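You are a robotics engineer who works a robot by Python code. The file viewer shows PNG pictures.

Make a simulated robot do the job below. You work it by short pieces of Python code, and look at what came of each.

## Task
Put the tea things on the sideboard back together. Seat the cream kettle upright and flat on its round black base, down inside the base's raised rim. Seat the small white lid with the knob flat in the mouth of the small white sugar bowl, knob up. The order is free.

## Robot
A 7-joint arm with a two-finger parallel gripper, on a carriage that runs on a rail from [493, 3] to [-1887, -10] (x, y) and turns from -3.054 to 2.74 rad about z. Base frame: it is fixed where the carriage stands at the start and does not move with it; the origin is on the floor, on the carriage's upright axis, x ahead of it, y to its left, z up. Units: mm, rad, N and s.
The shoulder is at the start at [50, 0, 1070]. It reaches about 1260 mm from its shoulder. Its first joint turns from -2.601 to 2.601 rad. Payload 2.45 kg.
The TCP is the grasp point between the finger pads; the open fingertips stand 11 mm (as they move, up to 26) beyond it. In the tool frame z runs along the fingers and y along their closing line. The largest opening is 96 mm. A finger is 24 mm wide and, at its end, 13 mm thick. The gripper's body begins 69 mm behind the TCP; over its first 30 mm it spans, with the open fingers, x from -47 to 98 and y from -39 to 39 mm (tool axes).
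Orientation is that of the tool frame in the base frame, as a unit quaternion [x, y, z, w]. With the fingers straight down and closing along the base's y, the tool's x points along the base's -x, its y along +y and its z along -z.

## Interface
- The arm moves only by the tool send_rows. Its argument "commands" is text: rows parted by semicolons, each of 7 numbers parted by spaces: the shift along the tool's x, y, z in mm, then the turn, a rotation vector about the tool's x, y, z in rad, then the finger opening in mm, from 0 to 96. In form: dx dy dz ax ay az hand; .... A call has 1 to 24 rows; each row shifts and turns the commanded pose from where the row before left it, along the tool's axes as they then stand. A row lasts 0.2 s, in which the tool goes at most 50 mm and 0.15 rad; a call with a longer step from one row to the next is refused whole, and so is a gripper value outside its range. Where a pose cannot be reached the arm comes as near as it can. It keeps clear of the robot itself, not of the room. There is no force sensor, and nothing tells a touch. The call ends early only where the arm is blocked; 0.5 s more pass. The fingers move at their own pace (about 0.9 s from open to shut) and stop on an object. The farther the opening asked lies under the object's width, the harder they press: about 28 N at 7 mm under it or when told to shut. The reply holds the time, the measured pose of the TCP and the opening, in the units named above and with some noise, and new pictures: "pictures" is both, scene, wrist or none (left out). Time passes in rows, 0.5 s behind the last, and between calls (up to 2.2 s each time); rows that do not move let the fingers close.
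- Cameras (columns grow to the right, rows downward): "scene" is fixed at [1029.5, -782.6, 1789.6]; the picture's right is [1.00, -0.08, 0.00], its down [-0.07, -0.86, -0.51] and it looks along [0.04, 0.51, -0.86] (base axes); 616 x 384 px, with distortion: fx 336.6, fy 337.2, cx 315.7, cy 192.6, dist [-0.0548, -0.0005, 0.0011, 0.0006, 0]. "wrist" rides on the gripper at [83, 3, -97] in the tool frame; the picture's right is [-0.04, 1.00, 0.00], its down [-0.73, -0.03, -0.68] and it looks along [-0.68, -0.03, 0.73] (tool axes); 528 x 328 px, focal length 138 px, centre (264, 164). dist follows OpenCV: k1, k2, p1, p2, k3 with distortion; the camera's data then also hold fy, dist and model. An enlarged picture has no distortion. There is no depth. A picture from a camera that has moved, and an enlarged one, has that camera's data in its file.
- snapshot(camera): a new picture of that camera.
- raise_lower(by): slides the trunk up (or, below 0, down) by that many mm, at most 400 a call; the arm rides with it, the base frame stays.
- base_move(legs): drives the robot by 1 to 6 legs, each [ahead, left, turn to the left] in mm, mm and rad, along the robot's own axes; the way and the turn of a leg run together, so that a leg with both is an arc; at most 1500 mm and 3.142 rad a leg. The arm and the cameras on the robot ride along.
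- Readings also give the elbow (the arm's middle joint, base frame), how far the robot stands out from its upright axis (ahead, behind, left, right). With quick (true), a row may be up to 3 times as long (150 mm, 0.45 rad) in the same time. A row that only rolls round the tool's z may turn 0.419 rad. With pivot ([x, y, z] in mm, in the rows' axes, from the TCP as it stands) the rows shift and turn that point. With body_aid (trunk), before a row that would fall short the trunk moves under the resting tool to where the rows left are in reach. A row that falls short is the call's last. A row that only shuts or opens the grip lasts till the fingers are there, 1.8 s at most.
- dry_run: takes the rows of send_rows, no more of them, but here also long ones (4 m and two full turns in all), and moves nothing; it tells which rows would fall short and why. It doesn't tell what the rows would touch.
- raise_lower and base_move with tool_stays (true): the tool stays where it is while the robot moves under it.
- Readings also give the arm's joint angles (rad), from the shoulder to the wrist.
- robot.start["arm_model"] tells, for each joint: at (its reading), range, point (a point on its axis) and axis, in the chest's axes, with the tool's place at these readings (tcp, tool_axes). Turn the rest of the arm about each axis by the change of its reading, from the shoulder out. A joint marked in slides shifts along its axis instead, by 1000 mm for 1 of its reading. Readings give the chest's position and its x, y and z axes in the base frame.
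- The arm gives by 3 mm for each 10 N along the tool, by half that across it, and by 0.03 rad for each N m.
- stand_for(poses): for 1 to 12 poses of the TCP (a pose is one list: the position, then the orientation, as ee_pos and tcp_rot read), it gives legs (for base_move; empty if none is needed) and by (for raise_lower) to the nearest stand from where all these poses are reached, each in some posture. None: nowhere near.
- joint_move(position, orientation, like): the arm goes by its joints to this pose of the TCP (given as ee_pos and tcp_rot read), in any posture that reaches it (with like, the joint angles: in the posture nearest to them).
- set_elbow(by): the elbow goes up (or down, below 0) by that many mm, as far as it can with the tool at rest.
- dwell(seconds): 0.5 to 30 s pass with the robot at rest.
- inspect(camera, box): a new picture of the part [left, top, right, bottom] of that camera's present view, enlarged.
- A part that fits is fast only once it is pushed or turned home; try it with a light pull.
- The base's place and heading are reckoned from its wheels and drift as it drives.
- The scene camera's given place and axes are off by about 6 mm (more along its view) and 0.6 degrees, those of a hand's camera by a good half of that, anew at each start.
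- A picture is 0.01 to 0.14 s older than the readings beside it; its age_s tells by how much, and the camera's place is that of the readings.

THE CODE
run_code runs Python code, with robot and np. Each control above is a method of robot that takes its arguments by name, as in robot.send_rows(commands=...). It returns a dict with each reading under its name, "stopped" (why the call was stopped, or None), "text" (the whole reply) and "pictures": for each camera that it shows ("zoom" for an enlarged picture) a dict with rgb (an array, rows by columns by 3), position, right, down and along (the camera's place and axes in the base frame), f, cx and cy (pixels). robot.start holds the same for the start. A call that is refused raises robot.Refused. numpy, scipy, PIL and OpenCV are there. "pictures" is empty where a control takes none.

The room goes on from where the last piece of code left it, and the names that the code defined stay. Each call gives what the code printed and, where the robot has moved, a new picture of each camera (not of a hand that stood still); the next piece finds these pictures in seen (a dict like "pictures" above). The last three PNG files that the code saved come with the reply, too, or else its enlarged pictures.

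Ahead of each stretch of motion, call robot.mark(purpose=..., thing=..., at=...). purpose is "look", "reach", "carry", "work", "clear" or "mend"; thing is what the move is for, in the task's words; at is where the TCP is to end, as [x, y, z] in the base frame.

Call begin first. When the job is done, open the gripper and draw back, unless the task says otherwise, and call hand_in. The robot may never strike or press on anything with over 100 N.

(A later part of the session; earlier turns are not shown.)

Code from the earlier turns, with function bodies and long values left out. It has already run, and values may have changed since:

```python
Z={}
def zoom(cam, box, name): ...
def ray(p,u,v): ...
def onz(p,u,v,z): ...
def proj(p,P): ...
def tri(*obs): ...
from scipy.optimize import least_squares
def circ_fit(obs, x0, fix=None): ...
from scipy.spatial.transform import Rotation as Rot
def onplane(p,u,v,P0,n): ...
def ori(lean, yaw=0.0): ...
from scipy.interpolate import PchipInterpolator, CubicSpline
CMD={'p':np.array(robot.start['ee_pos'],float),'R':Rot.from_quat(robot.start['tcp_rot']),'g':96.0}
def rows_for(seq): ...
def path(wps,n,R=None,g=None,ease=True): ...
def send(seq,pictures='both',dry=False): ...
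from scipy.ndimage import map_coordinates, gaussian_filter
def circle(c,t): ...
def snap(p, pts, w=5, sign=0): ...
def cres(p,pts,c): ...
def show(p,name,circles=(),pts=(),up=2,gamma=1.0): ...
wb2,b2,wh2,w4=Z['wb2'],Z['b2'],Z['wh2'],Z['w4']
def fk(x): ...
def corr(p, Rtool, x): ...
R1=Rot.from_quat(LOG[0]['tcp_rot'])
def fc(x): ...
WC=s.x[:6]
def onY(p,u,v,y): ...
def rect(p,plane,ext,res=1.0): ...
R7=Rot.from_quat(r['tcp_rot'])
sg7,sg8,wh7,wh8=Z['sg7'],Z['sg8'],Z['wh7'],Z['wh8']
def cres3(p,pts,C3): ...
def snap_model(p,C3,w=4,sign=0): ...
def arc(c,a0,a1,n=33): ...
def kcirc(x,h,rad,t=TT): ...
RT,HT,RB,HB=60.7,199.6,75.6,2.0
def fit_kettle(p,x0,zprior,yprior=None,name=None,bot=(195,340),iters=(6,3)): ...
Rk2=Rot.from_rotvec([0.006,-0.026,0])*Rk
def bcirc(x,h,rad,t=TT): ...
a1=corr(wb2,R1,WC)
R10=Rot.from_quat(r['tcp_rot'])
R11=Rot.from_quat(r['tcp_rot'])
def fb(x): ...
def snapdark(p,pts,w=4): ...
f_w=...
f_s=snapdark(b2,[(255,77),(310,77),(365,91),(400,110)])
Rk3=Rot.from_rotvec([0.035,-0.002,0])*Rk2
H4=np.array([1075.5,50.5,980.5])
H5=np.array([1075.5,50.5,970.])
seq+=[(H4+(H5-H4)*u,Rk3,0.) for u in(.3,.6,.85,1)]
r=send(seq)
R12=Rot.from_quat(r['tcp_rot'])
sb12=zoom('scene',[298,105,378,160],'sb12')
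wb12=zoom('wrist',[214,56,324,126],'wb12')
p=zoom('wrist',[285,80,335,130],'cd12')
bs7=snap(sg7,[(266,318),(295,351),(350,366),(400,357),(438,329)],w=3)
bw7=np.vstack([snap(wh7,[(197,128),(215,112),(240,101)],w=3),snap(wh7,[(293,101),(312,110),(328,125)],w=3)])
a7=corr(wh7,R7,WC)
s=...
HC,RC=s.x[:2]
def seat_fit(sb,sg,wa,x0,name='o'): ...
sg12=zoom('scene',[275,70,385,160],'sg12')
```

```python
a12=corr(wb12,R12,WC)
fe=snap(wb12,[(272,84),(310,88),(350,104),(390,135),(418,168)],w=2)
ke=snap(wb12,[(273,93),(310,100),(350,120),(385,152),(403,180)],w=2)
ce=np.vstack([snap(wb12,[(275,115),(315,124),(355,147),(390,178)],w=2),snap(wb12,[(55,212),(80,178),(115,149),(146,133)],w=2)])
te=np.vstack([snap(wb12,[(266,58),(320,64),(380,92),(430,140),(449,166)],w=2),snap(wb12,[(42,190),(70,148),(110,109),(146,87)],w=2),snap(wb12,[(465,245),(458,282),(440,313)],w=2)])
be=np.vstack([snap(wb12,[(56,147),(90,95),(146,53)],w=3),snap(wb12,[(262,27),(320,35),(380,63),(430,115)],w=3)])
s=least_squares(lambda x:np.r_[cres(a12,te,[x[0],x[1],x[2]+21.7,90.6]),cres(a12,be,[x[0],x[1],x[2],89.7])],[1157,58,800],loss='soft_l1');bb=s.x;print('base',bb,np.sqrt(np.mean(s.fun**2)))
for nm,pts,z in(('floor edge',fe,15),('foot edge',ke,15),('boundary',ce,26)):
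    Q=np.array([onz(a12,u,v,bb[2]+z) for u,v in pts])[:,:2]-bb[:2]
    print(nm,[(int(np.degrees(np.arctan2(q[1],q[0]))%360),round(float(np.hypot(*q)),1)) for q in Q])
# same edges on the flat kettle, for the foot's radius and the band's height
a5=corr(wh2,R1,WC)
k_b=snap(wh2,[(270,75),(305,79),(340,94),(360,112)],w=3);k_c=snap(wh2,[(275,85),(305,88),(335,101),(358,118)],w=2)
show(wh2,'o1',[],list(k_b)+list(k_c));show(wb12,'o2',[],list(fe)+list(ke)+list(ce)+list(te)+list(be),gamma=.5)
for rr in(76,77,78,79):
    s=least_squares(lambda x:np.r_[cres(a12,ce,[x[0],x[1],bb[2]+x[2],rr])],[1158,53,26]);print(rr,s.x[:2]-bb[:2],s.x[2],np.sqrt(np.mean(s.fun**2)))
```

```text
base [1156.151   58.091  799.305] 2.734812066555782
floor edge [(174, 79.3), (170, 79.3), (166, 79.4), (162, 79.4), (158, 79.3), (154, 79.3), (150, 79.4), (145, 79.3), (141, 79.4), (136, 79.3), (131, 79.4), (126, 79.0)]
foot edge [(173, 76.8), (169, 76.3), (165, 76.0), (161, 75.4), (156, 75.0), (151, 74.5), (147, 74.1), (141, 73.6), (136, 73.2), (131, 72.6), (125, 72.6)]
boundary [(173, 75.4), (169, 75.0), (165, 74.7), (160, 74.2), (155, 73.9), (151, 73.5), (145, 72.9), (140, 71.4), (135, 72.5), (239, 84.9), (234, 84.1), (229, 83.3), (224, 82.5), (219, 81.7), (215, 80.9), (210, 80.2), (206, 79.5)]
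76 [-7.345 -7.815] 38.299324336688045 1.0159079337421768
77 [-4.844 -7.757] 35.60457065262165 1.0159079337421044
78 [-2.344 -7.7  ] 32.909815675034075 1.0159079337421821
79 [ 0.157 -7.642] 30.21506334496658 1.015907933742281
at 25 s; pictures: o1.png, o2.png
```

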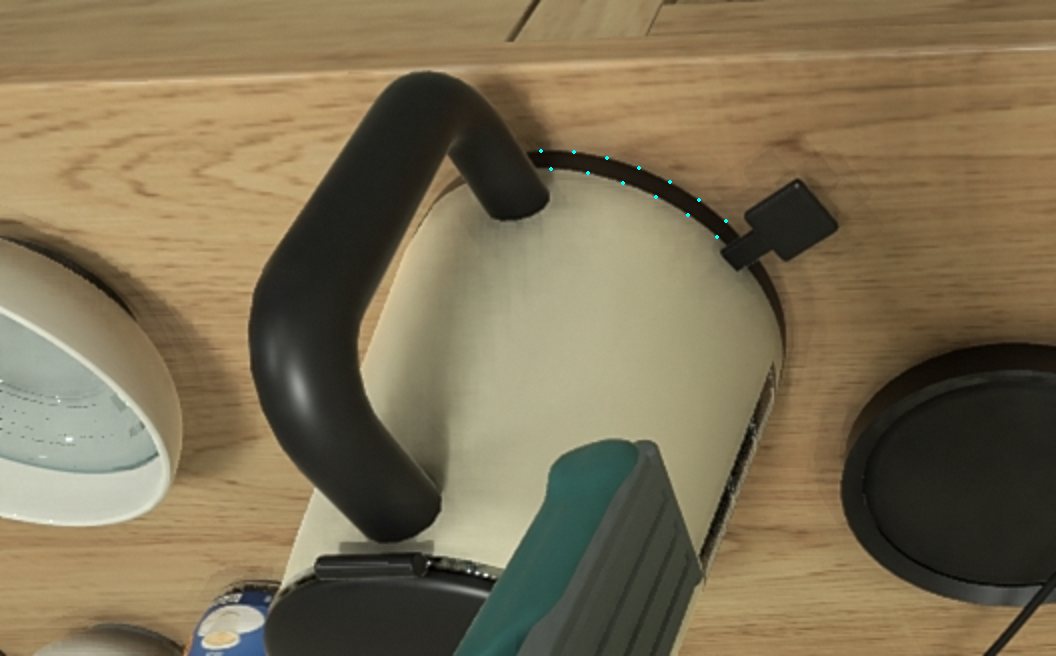

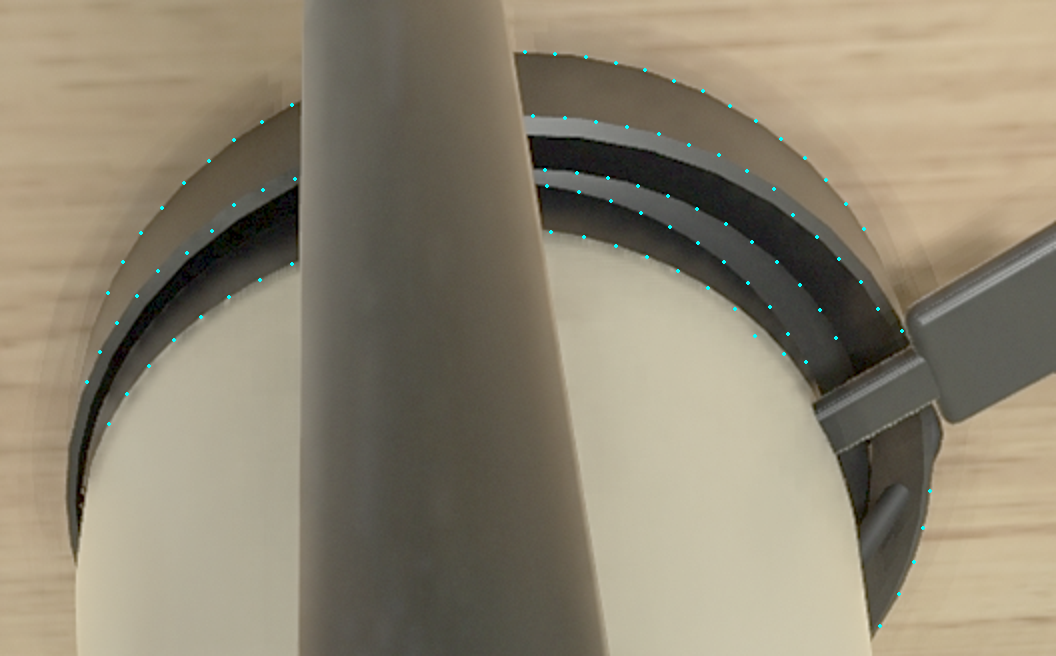

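```python
def onchamfer(p,u,v,c,z0,lift=0):
    best=None
    for z in np.arange(10,30,.1):
        Q=onz(p,u,v,z0+z);rad=np.hypot(*(Q[:2]-c));e=abs(z-lift-(15+(rad-79.3)*6.7/8.7))
        if best is None or e<best[0]:best=(e,Q)
    return best[1]
def pol(Q,c,z0): q=Q[:2]-c;return (round(float(np.degrees(np.arctan2(q[1],q[0]))),1),round(float(np.hypot(*q)),1),round(float(Q[2]-z0),1))
cases=[('start',a1,(1136.8,36.2),797,(415,93),(415,129),[(400,152),(380,178)]),
('10',corr(Z['cd10'],R10,WC),(1146,41),799,(281,162),(273,213),[(255,238),(228,272)]),
('11',corr(Z['cd11'],R11,WC),(1152.7,48.9),799.7,(279,128),(259,184),[(248,207),(236,228)]),
('12',corr(Z['cd12'],R12,WC),(1156.2,58.1),799.3,(275,129),(252,190),[(241,208),(229,226)])]
for nm,p,c,z0,g,e,L in cases:
    c=np.array(c);Gm=onz(p,*g,z0+7);Em=onchamfer(p,*e,c,z0)
    print(nm,'grommet',pol(Gm,c,z0),'emerge',pol(Em,c,z0),'next (z 26,30)',[(pol(onz(p,*q,z0+24),c,z0),pol(onz(p,*q,z0+30),c,z0)) for q in L])
p=zoom('wrist',[296,96,320,122],'cd12b');show(p,'cd12b',gamma=.4)
p=zoom('scene',[345,105,410,145],'cd12c');show(p,'cd12c',gamma=.5)
```

```text
start grommet (126.1, 92.1, 7.0) emerge (119.8, 85.4, 19.7) next (z 26,30) [((114.9, 74.2, 24.0), (119.4, 76.1, 30.0)), ((102.6, 60.0, 24.0), (108.6, 60.9, 30.0))]
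10 grommet (117.5, 91.7, 7.0) emerge (109.2, 84.8, 19.2) next (z 26,30) [((104.7, 76.9, 24.0), (109.4, 75.8, 30.0)), ((90.8, 68.4, 24.0), (96.1, 66.0, 30.0))]
11 grommet (106.9, 93.4, 7.0) emerge (101.7, 85.4, 19.7) next (z 26,30) [((98.8, 81.8, 24.0), (102.4, 80.4, 30.0)), ((93.4, 79.2, 24.0), (97.2, 77.4, 30.0))]
12 grommet (105.5, 92.8, 7.0) emerge (99.0, 84.2, 18.8) next (z 26,30) [((98.0, 80.1, 24.0), (101.9, 78.5, 30.0)), ((93.4, 77.4, 24.0), (97.5, 75.5, 30.0))]
cd12b (328, 528, 3) {'position': array([ 965.8,   48.8, 1041.4]), 'right': array([0.009, 0.999, 0.046]), 'down': array([ 0.492, -0.044,  0.87 ]), 'along': array([ 0.871,  0.015, -0.491]), 'f': 1743.1, 'cx': -291.1, 'cy': 857.8, 'age_s': 0.048}
cd12c (385, 616, 3) {'position': array([1029.5, -782.6, 1789.6]), 'right': array([ 0.997, -0.076,  0.   ]), 'down': array([-0.066, -0.858, -0.51 ]), 'along': array([ 0.039,  0.509, -0.86 ]), 'f': 3155.2, 'cx': -275.0, 'cy': 829.2, 'age_s': 0.097}
at 25 s; pictures: cd12b.png, cd12c.png
```

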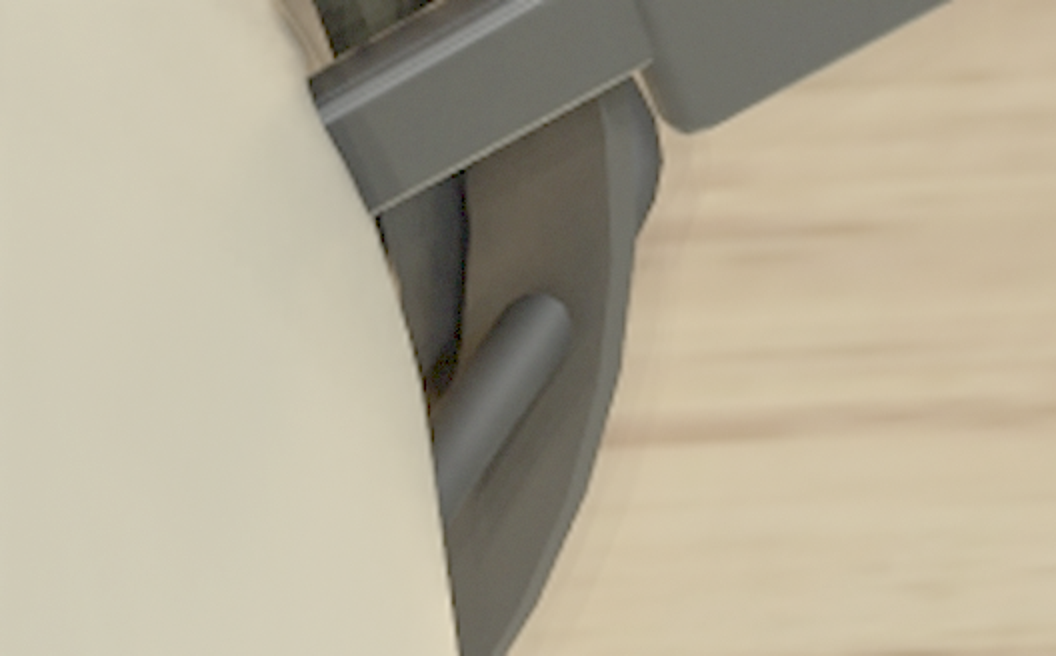

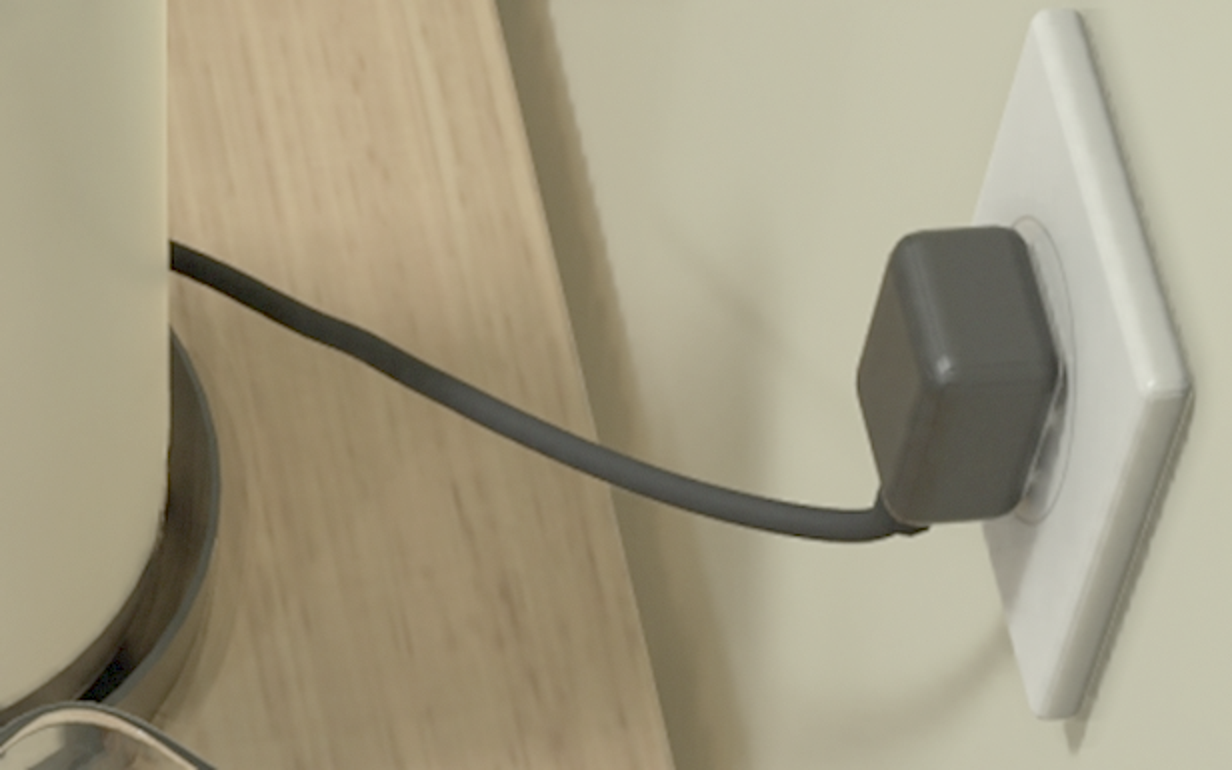

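```python
robot.mark(purpose='work',thing='cream kettle',at=[1074,48,969])
Ra=Rot.from_rotvec([0,-0.021,0])*Rk3
pa=np.array([1073.2,50.5,969.])
seq=path([pa],2,R=Ra,g=0,ease=False)
Bp=np.array([1078,50.5,814.])
for u in (0.1,0.27,0.47,0.67,0.85,1.0):
    dR=Rot.from_rotvec([0.017*u,0,0])*Rot.from_rotvec([0,0,0.115*u])
    seq.append((Bp+dR.apply(pa-Bp)+[0,0,-1*u],dR*Ra,0.))
r=send(seq)
W13=r['pictures']['wrist'];S13=r['pictures']['scene'];P13=np.array(r['ee_pos']);R13=Rot.from_quat(r['tcp_rot'])
sg13=zoom('scene',[275,70,385,160],'sg13')
sb13=zoom('scene',[298,105,378,160],'sb13');show(sb13,'sb13',gamma=.5)
wb13=zoom('wrist',[214,56,324,126],'wb13');show(wb13,'wb13',gamma=.5)
p=zoom('wrist',[285,80,335,130],'cd13');show(p,'cd13',gamma=.45)
```

```text
stopped None t 26.6 pos [1071.9, 47.3, 973.7] err [-1.3 -0.   5.7] rot err [-0.011 -0.018 -0.016] open 23.4 joints [-0.03, 1.684, 0.25, 0.25, 0.075, -1.36, -0.096]
sg13 (385, 616, 3) {'position': array([1029.5, -782.6, 1789.6]), 'right': array([ 0.997, -0.076,  0.   ]), 'down': array([-0.066, -0.858, -0.51 ]), 'along': array([ 0.039,  0.509, -0.86 ]), 'f': 1421.7, 'cx': 246.9, 'cy': 522.5, 'age_s': 0.118}
sb13 (385, 616, 3) {'position': array([1029.5, -782.6, 1789.6]), 'right': array([ 0.997, -0.076,  0.   ]), 'down': array([-0.066, -0.858, -0.51 ]), 'along': array([ 0.039,  0.509, -0.86 ]), 'f': 2339.3, 'cx': 152.2, 'cy': 611.4, 'age_s': 0.118}
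wb13 (328, 528, 3) {'position': array([ 963.6,   32.9, 1038.3]), 'right': array([-0.091,  0.994,  0.058]), 'down': array([ 0.478, -0.007,  0.878]), 'along': array([ 0.874,  0.107, -0.474]), 'f': 647.4, 'cx': 240.6, 'cy': 506.1, 'age_s': 0.036}
cd13 (328, 528, 3) {'position': array([ 963.6,   32.9, 1038.3]), 'right': array([-0.091,  0.994,  0.058]), 'down': array([ 0.478, -0.007,  0.878]), 'along': array([ 0.874,  0.107, -0.474]), 'f': 906.4, 'cx': -37.8, 'cy': 551.0, 'age_s': 0.036}
at 27 s; pictures: scene, wrist, sb13.png, wb13.png, cd13.png
```

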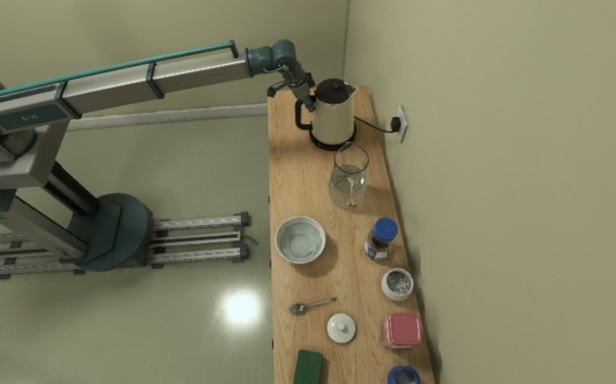

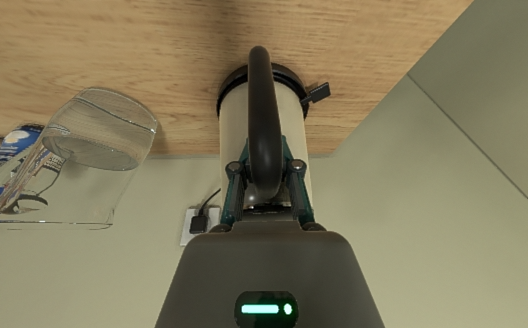

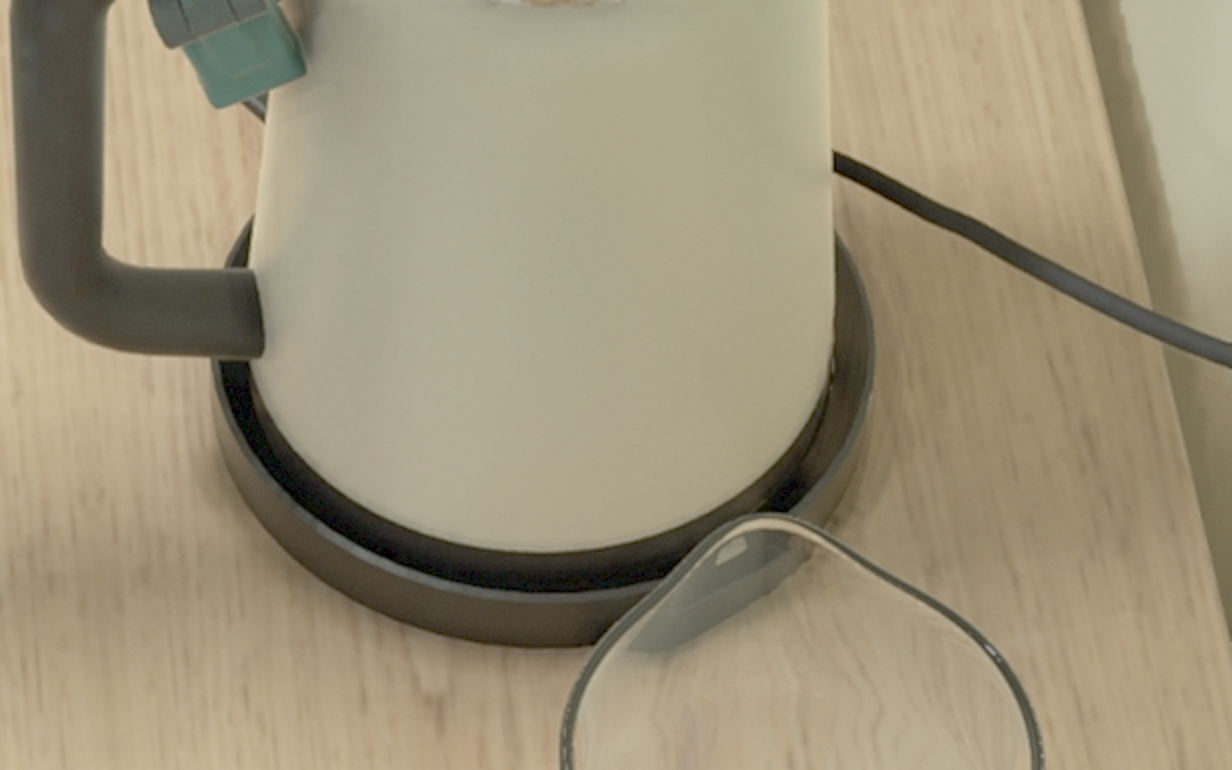

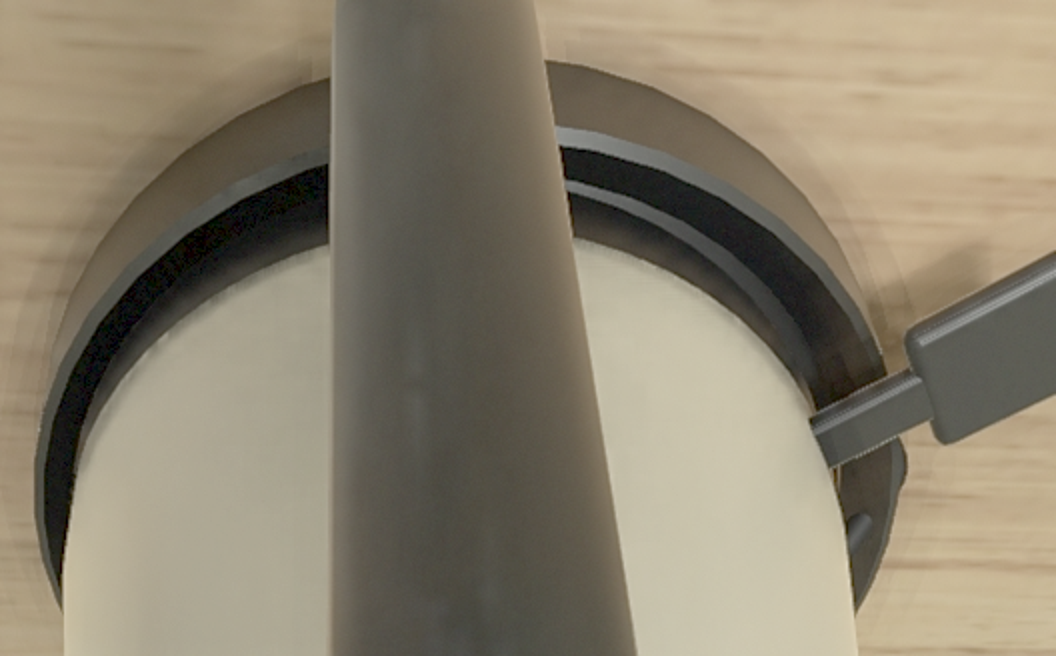

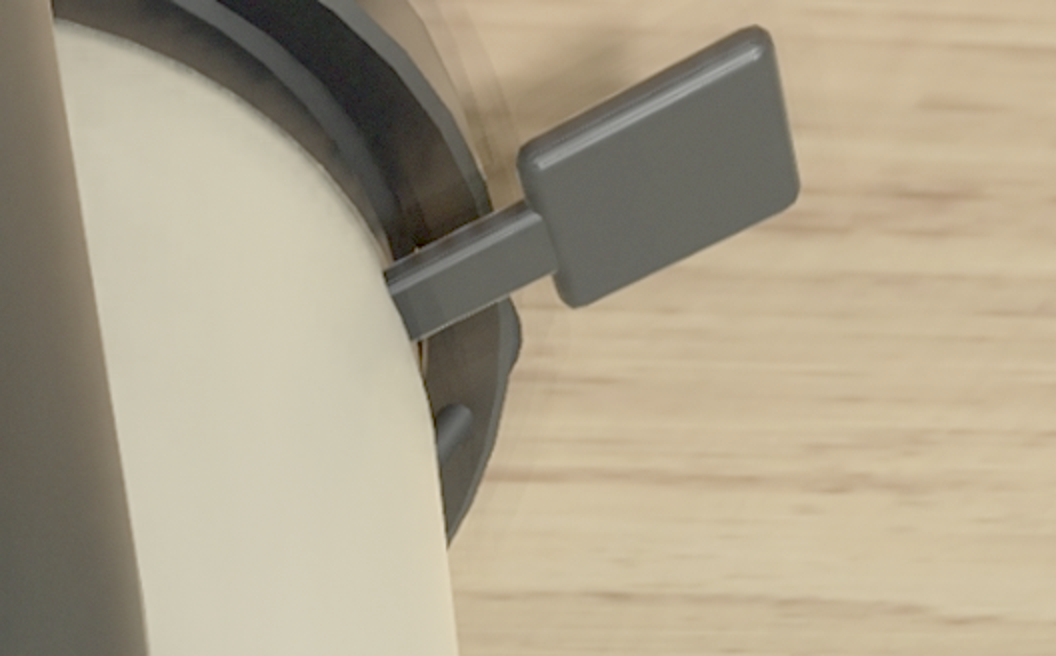

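```python
def wrist_seat(wb,R,bb0,k0,name='o1'):
    a=corr(wb,R,WC);rng=lambda p,q:np.radians(np.linspace(p,q,33))
    yaw=np.degrees(np.arctan2(*R.apply([0,1,0])[[1,0]]))-90
    bb=np.array(bb0,float)
    for w in(5,2.5):
        be=np.vstack([snap_model(a,circle([*bb[:2],bb[2],89.7],rng(p+yaw,q+yaw)),w) for p,q in((130,166),(208,238))])
        te=np.vstack([snap_model(a,circle([*bb[:2],bb[2]+21.7,90.6],rng(p+yaw,q+yaw)),w) for p,q in((70,92),(255,280))])
        s=least_squares(lambda x:np.r_[cres(a,te,[x[0],x[1],x[2]+21.7,90.6]),cres(a,be,[x[0],x[1],x[2],89.7]),(x[2]-799.3)*1],bb,loss='soft_l1');bb=s.x
    print('base',bb,np.sqrt(np.mean(s.fun**2)))
    k=np.array(k0,float)
    for w in(6,2.5):
        ce=np.vstack([snap_model(a,circle([*(bb[:2]+k),bb[2]+29,79],rng(p+yaw,q+yaw)),w) for p,q in((132,164),(208,238))])
        s=least_squares(lambda x:cres(a,ce,[*(bb[:2]+x),bb[2]+29,79]),k,loss='soft_l1');k=s.x
    print('kettle - base',k,np.sqrt(np.mean(s.fun**2)))
    show(a,name,[[*bb,89.7],[*bb[:2],bb[2]+21.7,90.6],[*bb[:2],bb[2]+15,79.3],[*(bb[:2]+k),bb[2]+29,79]],list(be)+list(te)+list(ce),gamma=.5)
    return a,bb,k
_=wrist_seat(wb12,R12,[1156,58,799.3],[1,-7.6],'o0')
a13,bb13,k13=wrist_seat(wb13,R13,[1156,58,799.3],[0,-3])
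ke=snap(wb13,[(287,97),(320,110),(355,135),(385,168)],w=2)
Q=np.array([onz(a13,u,v,bb13[2]+15) for u,v in ke])[:,:2]-bb13[:2]
print([(int(np.degrees(np.arctan2(q[1],q[0]))%360),round(float(np.hypot(*q)),1)) for q in Q])
def scene_top(sg,x0):
    x=np.array(x0,float);rng=lambda p,q:np.radians(np.linspace(p,q,33))
    for w in(6,3,2):
        T=np.vstack([snap_model(sg,circle([*x,812+HT,RT],rng(*q)),w) for q in((65,160),(205,305))])
        x=least_squares(lambda x:cres(sg,T,[*x,812+HT,RT]),x,loss='soft_l1').x
    return x
def scene_band(sb,x0):
    x=np.array(x0,float);rng=lambda p,q:np.radians(np.linspace(p,q,33))
    for w in(8,3,2):
        T=snap_model(sb,circle([*x,812+13,79],rng(195,285)),w)
        x=least_squares(lambda x:cres(sb,T,[*x,812+13,79]),x,loss='soft_l1').x
    return x
def scene_base(sb,x0):
    x=np.array(x0,float);rng=lambda p,q:np.radians(np.linspace(p,q,33))
    for w in(8,3,2):
        T=snap_model(sb,circle([*x,797,89.7],rng(205,272)),w);U=snap_model(sb,circle([*x,818.7,90.6],rng(-20,25)),w)
        x=least_squares(lambda x:np.r_[cres(sb,T,[*x,797,89.7]),cres(sb,U,[*x,818.7,90.6])],x,loss='soft_l1').x
    return x
for sg,sb in((sg12,sb12),(sg13,sb13)):
    print('scene: base',scene_base(sb,[1159,66]),'band',scene_band(sb,[1159,62]),'top',scene_top(sg,[1155,62]))
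x=np.array([1007.5,-135.7]);T=bs7
print('flat ref band',least_squares(lambda x:cres(sg7,T,[*x,797+13,79]),x).x,'top',x)
```

```text
base [1155.574   58.081  799.627] 0.9849572948529768
kettle - base [ 0.917 -7.437] 0.7137925823230621
base [1156.153   57.421  799.771] 0.7237468559911662
kettle - base [ 0.423 -3.778] 0.7369932541791232
[(171, 77.4), (166, 77.1), (161, 76.9), (156, 76.4), (151, 74.5), (146, 74.8), (140, 74.4), (134, 74.7)]
scene: base [1159.13    66.061] band [1157.767   63.375] top [1156.125   60.481]
scene: base [1159.154   66.14 ] band [1157.485   65.845] top [1152.908   60.125]
flat ref band [1007.524 -130.953] top [1007.5 -135.7]
at 27 s; pictures: o0.png, o1.png
```

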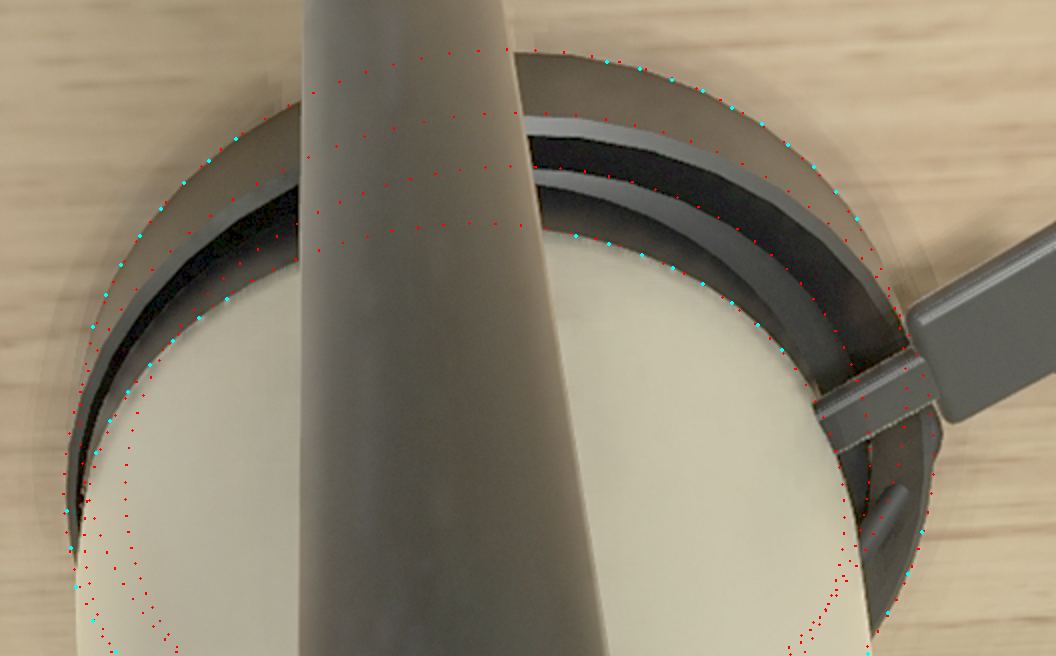

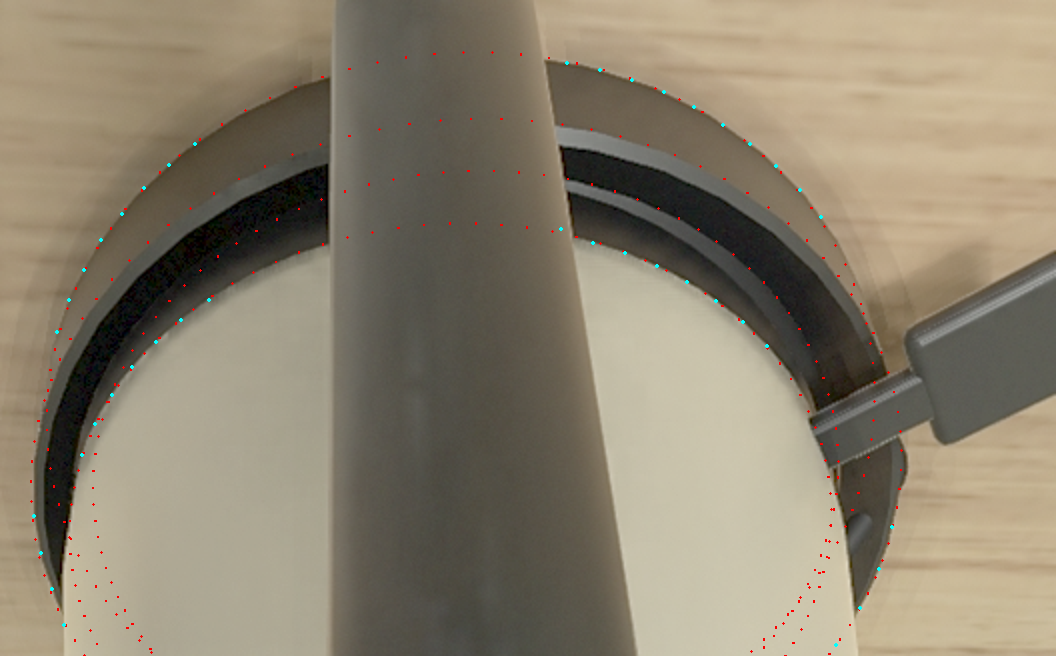

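```python
c=np.array([1156.2,57.5]);z0=799.6
p=corr(Z['cd13'],R13,WC)
print('grommet',pol(onz(p,254,160,z0+7),c,z0),'emerge',pol(onchamfer(p,229,208,c,z0),c,z0),[pol(onz(p,220,222,z0+z),c,z0) for z in(18,21,24,27)])
p=zoom('wrist',[296,100,316,122],'cd13b');show(p,'cd13b',gamma=.4)
p=zoom('scene',[340,108,372,146],'cd13c');show(p,'cd13c',gamma=.4)
p=zoom('wrist',[210,70,250,125],'cd13d');show(p,'cd13d',gamma=.4)
```

```text
grommet (103.5, 93.7, 7.0) emerge (99.4, 84.7, 19.1) [(95.1, 83.4, 18.0), (97.0, 82.2, 21.0), (99.0, 81.1, 24.0), (101.0, 80.0, 27.0)]
cd13b (328, 528, 3) {'position': array([ 963.6,   32.9, 1038.3]), 'right': array([-0.091,  0.994,  0.058]), 'down': array([ 0.478, -0.007,  0.878]), 'along': array([ 0.874,  0.107, -0.474]), 'f': 2060.0, 'cx': -362.2, 'cy': 954.2, 'age_s': 0.036}
cd13c (385, 616, 3) {'position': array([1029.5, -782.6, 1789.6]), 'right': array([ 0.997, -0.076,  0.   ]), 'down': array([-0.066, -0.858, -0.51 ]), 'along': array([ 0.039,  0.509, -0.86 ]), 'f': 3384.5, 'cx': -98.9, 'cy': 853.6, 'age_s': 0.118}
cd13d (328, 528, 3) {'position': array([ 963.6,   32.9, 1038.3]), 'right': array([-0.091,  0.994,  0.058]), 'down': array([ 0.478, -0.007,  0.878]), 'along': array([ 0.874,  0.107, -0.474]), 'f': 824.0, 'cx': 466.8, 'cy': 560.6, 'age_s': 0.036}
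at 27 s; pictures: cd13b.png, cd13c.png, cd13d.png
```

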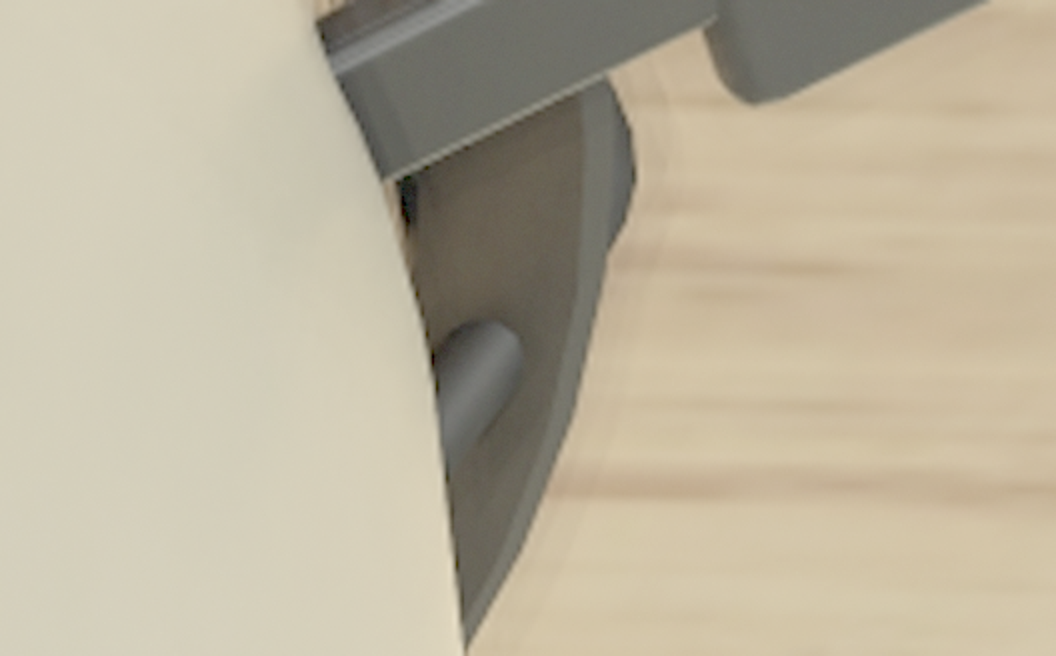

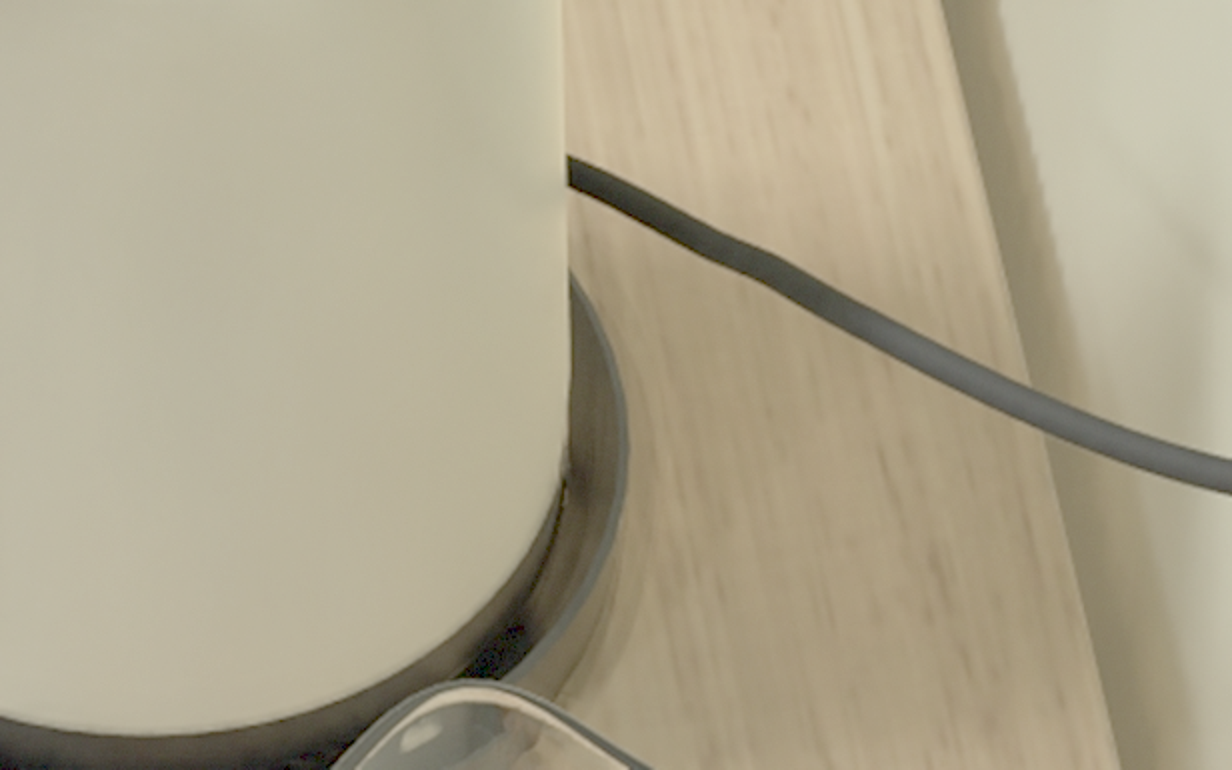

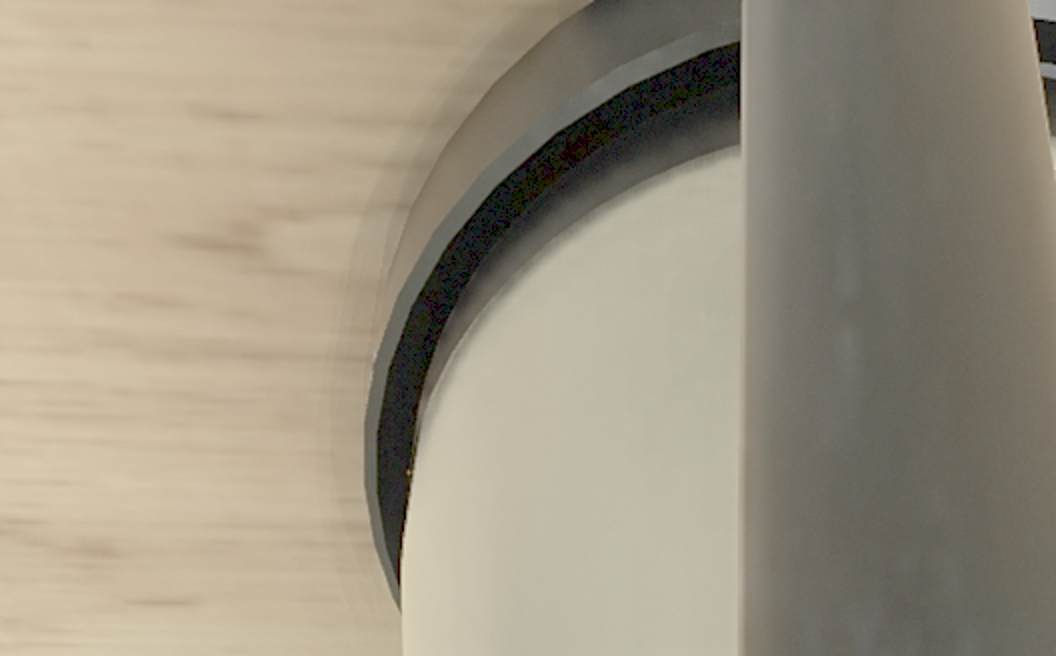

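```python
robot.mark(purpose='work',thing='cream kettle',at=[1077,49,969])
pa=CMD['p'].copy();Ra=CMD['R'];Bp=np.array([1078,49,814.]);seq=[]
for u in (0.12,0.32,0.56,0.8,1.0):
    dR=Rot.from_rotvec([0,0,0.10*u])
    seq.append((Bp+dR.apply(pa-Bp)+[0,1.5*u,0],dR*Ra,0.))
pb,Rb,_=seq[-1];ax=Rb.apply([0,1,0]);ax[2]=0;ax/=np.linalg.norm(ax)
for u in (0.35,0.7,1.0):
    dR=Rot.from_rotvec(ax*0.028*u)
    seq.append((Bp+dR.apply(pb-Bp)+[0,0,1.0*u],dR*Rb,0.))
r=send(seq)
W14=r['pictures']['wrist'];S14=r['pictures']['scene'];P14=np.array(r['ee_pos']);R14=Rot.from_quat(r['tcp_rot'])
sg14=zoom('scene',[275,70,385,160],'sg14')
sb14=zoom('scene',[298,105,378,160],'sb14');show(sb14,'sb14',gamma=.5)
wb14=zoom('wrist',[208,56,324,126],'wb14');show(wb14,'wb14',gamma=.5)
a14,bb14,k14=wrist_seat(wb14,R14,[1156,58,799.5],[0,-1])
print('scene: base',scene_base(sb14,[1159,66]),'band',scene_band(sb14,[1159,66]),'top',scene_top(sg14,[1157,60]))
```

```text
stopped None t 28.5 pos [1074.4, 45.5, 973.4] err [-3.2 -3.9  4.4] rot err [-0.007 -0.034 -0.02 ] open 23.5 joints [-0.023, 1.684, 0.253, 0.253, 0.105, -1.384, -0.201]
sg14 (385, 616, 3) {'position': array([1029.5, -782.6, 1789.6]), 'right': array([ 0.997, -0.076,  0.   ]), 'down': array([-0.066, -0.858, -0.51 ]), 'along': array([ 0.039,  0.509, -0.86 ]), 'f': 1421.7, 'cx': 246.9, 'cy': 522.5, 'age_s': 0.089}
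sb14 (385, 616, 3) {'position': array([1029.5, -782.6, 1789.6]), 'right': array([ 0.997, -0.076,  0.   ]), 'down': array([-0.066, -0.858, -0.51 ]), 'along': array([ 0.039,  0.509, -0.86 ]), 'f': 2339.3, 'cx': 152.2, 'cy': 611.4, 'age_s': 0.089}
wb14 (328, 528, 3) {'position': array([ 969.5,   23.4, 1039.4]), 'right': array([-0.186,  0.981,  0.056]), 'down': array([0.488, 0.043, 0.872]), 'along': array([ 0.853,  0.19 , -0.487]), 'f': 628.9, 'cx': 254.9, 'cy': 496.3, 'age_s': 0.04}
base [1156.631   58.296  799.243] 1.090371290594947
kettle - base [-0.097 -0.322] 0.8633692554761478
scene: base [1159.136   66.252] band [1157.532   68.672] top [1156.6     63.263]
at 28 s; pictures: scene, wrist, sb14.png, wb14.png, o1.png
```

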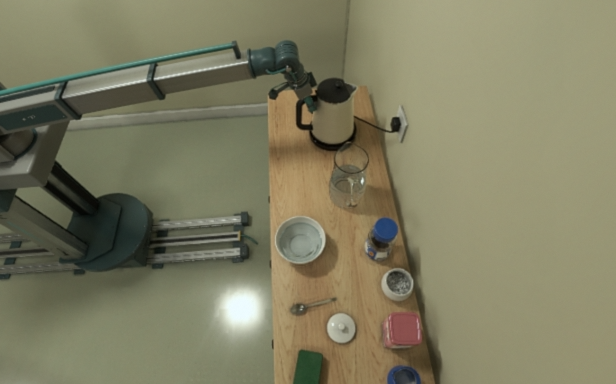

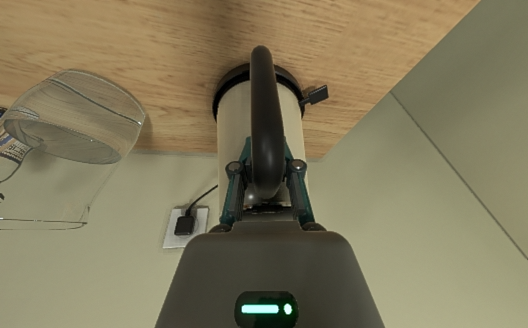

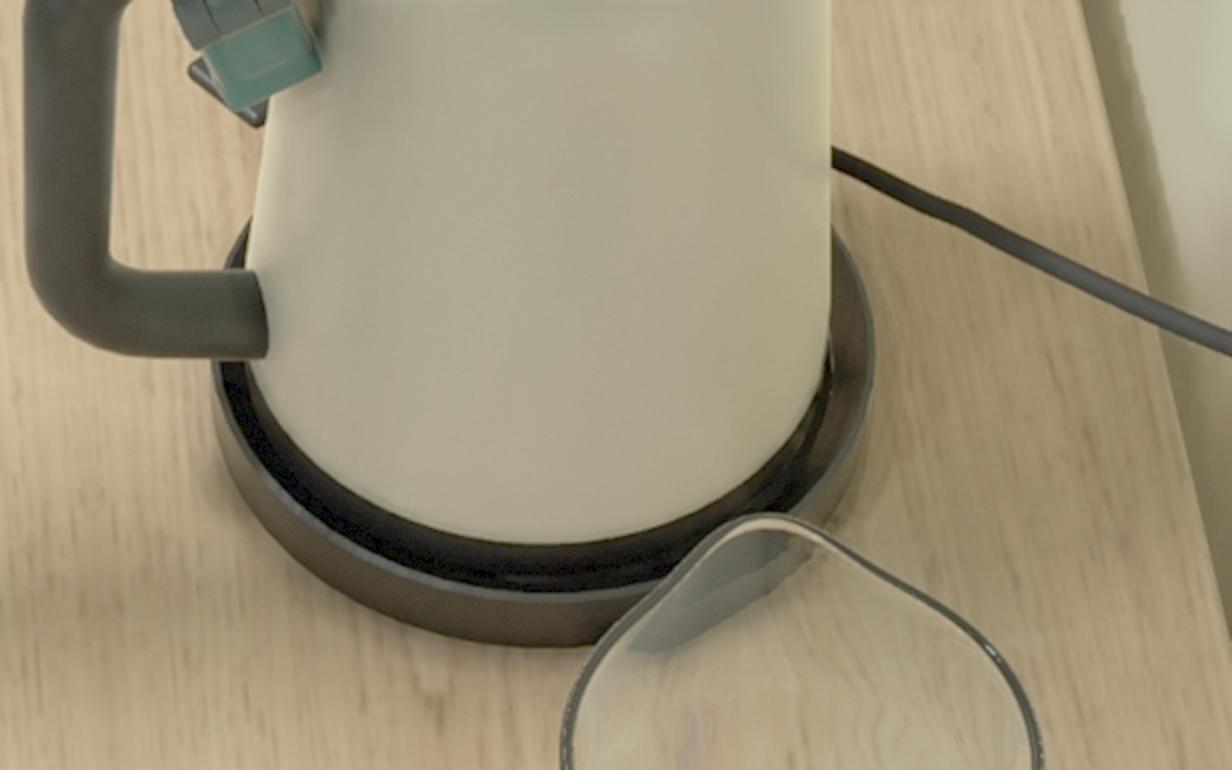

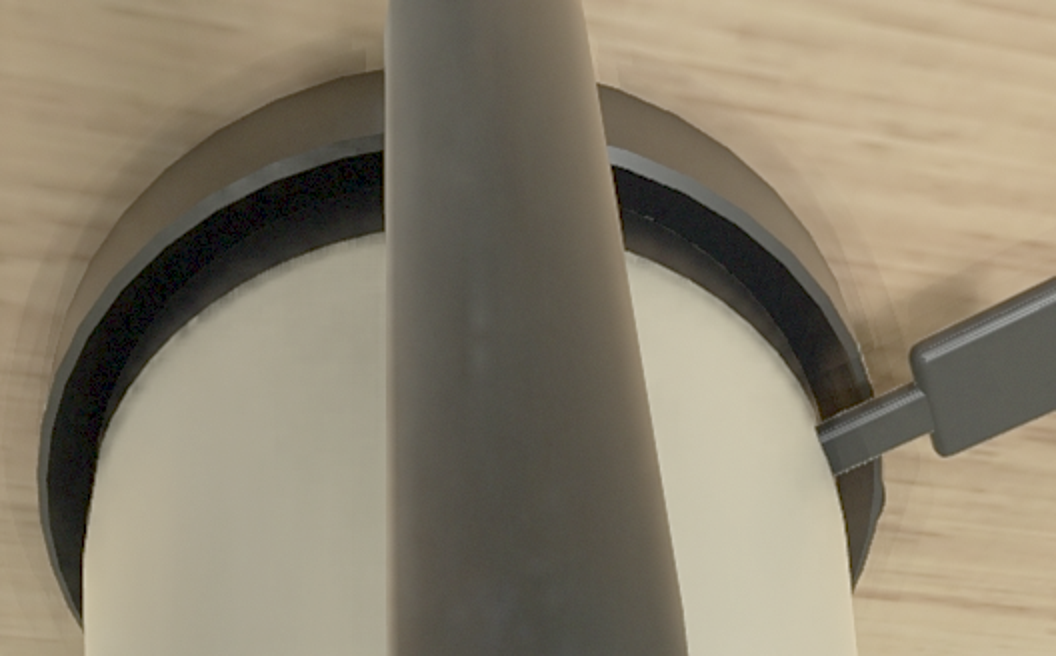

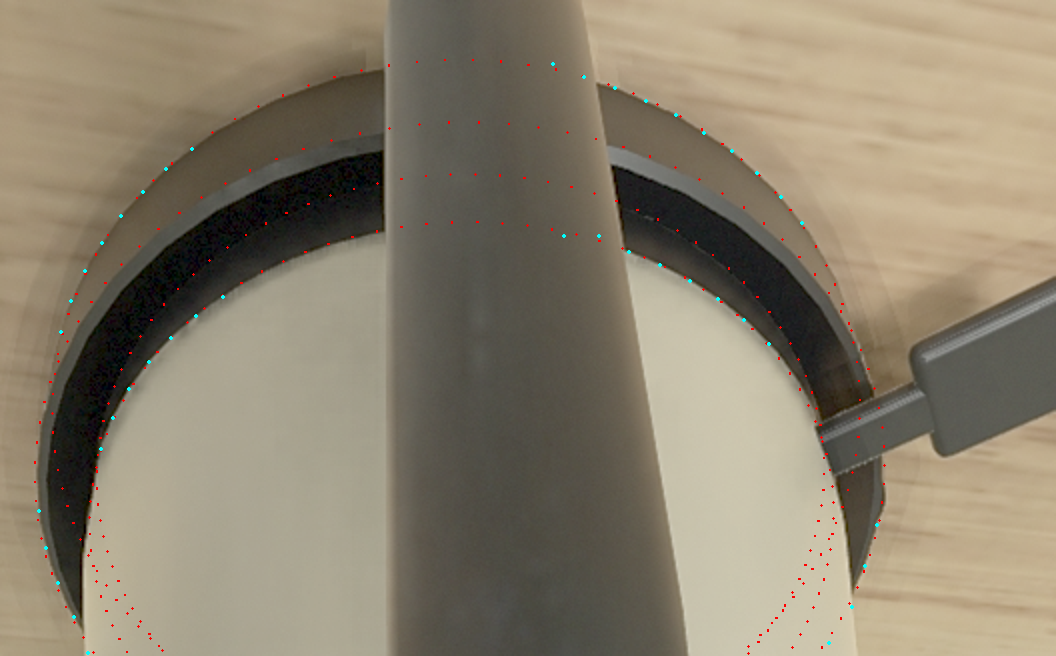

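```python
robot.mark(purpose='clear',thing='cream kettle',at=[1040,38,1080])
seq=path([P14+[-0.5,0.5,-0.5]],2,R=R14,g=0,ease=False)
seq+=[(seq[-1][0],R14,48.)]
r=send(seq)
W15=r['pictures']['wrist'];S15=r['pictures']['scene'];P15=np.array(r['ee_pos']);R15=Rot.from_quat(r['tcp_rot'])
sg15=zoom('scene',[275,70,385,160],'sg15')
sb15=zoom('scene',[298,105,378,160],'sb15');show(sb15,'sb15',gamma=.5)
wb15=zoom('wrist',[208,56,324,126],'wb15');show(wb15,'wb15',gamma=.5)
a15,bb15,k15=wrist_seat(wb15,R15,[1156,58,799.5],[0,-1])
print('scene: base',scene_base(sb15,[1159,66]),'band',scene_band(sb15,[1159,66]),'top',scene_top(sg15,[1157,60]))
```

```text
stopped None t 30.3 pos [1073.2, 45.3, 974.2] err [-0.7 -0.7  1.3] rot err [0. 0. 0.] open 47.6 joints [-0.023, 1.684, 0.253, 0.253, 0.105, -1.384, -0.199]
sg15 (385, 616, 3) {'position': array([1029.5, -782.6, 1789.6]), 'right': array([ 0.997, -0.076,  0.   ]), 'down': array([-0.066, -0.858, -0.51 ]), 'along': array([ 0.039,  0.509, -0.86 ]), 'f': 1421.7, 'cx': 246.9, 'cy': 522.5, 'age_s': 0.076}
sb15 (385, 616, 3) {'position': array([1029.5, -782.6, 1789.6]), 'right': array([ 0.997, -0.076,  0.   ]), 'down': array([-0.066, -0.858, -0.51 ]), 'along': array([ 0.039,  0.509, -0.86 ]), 'f': 2339.3, 'cx': 152.2, 'cy': 611.4, 'age_s': 0.076}
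wb15 (328, 528, 3) {'position': array([ 966.3,   21.9, 1040.6]), 'right': array([-0.185,  0.981,  0.056]), 'down': array([0.489, 0.043, 0.871]), 'along': array([ 0.853,  0.189, -0.487]), 'f': 628.9, 'cx': 254.9, 'cy': 496.3, 'age_s': 0.028}
base [1156.472   55.56   798.077] 1.2881801059435825
kettle - base [ 0.216 -4.66 ] 0.7166175947953575
scene: base [1160.139   63.75 ] band [1158.092   61.301] top [1157.433   56.716]
at 30 s; pictures: scene, wrist, sb15.png, wb15.png, o1.png
```

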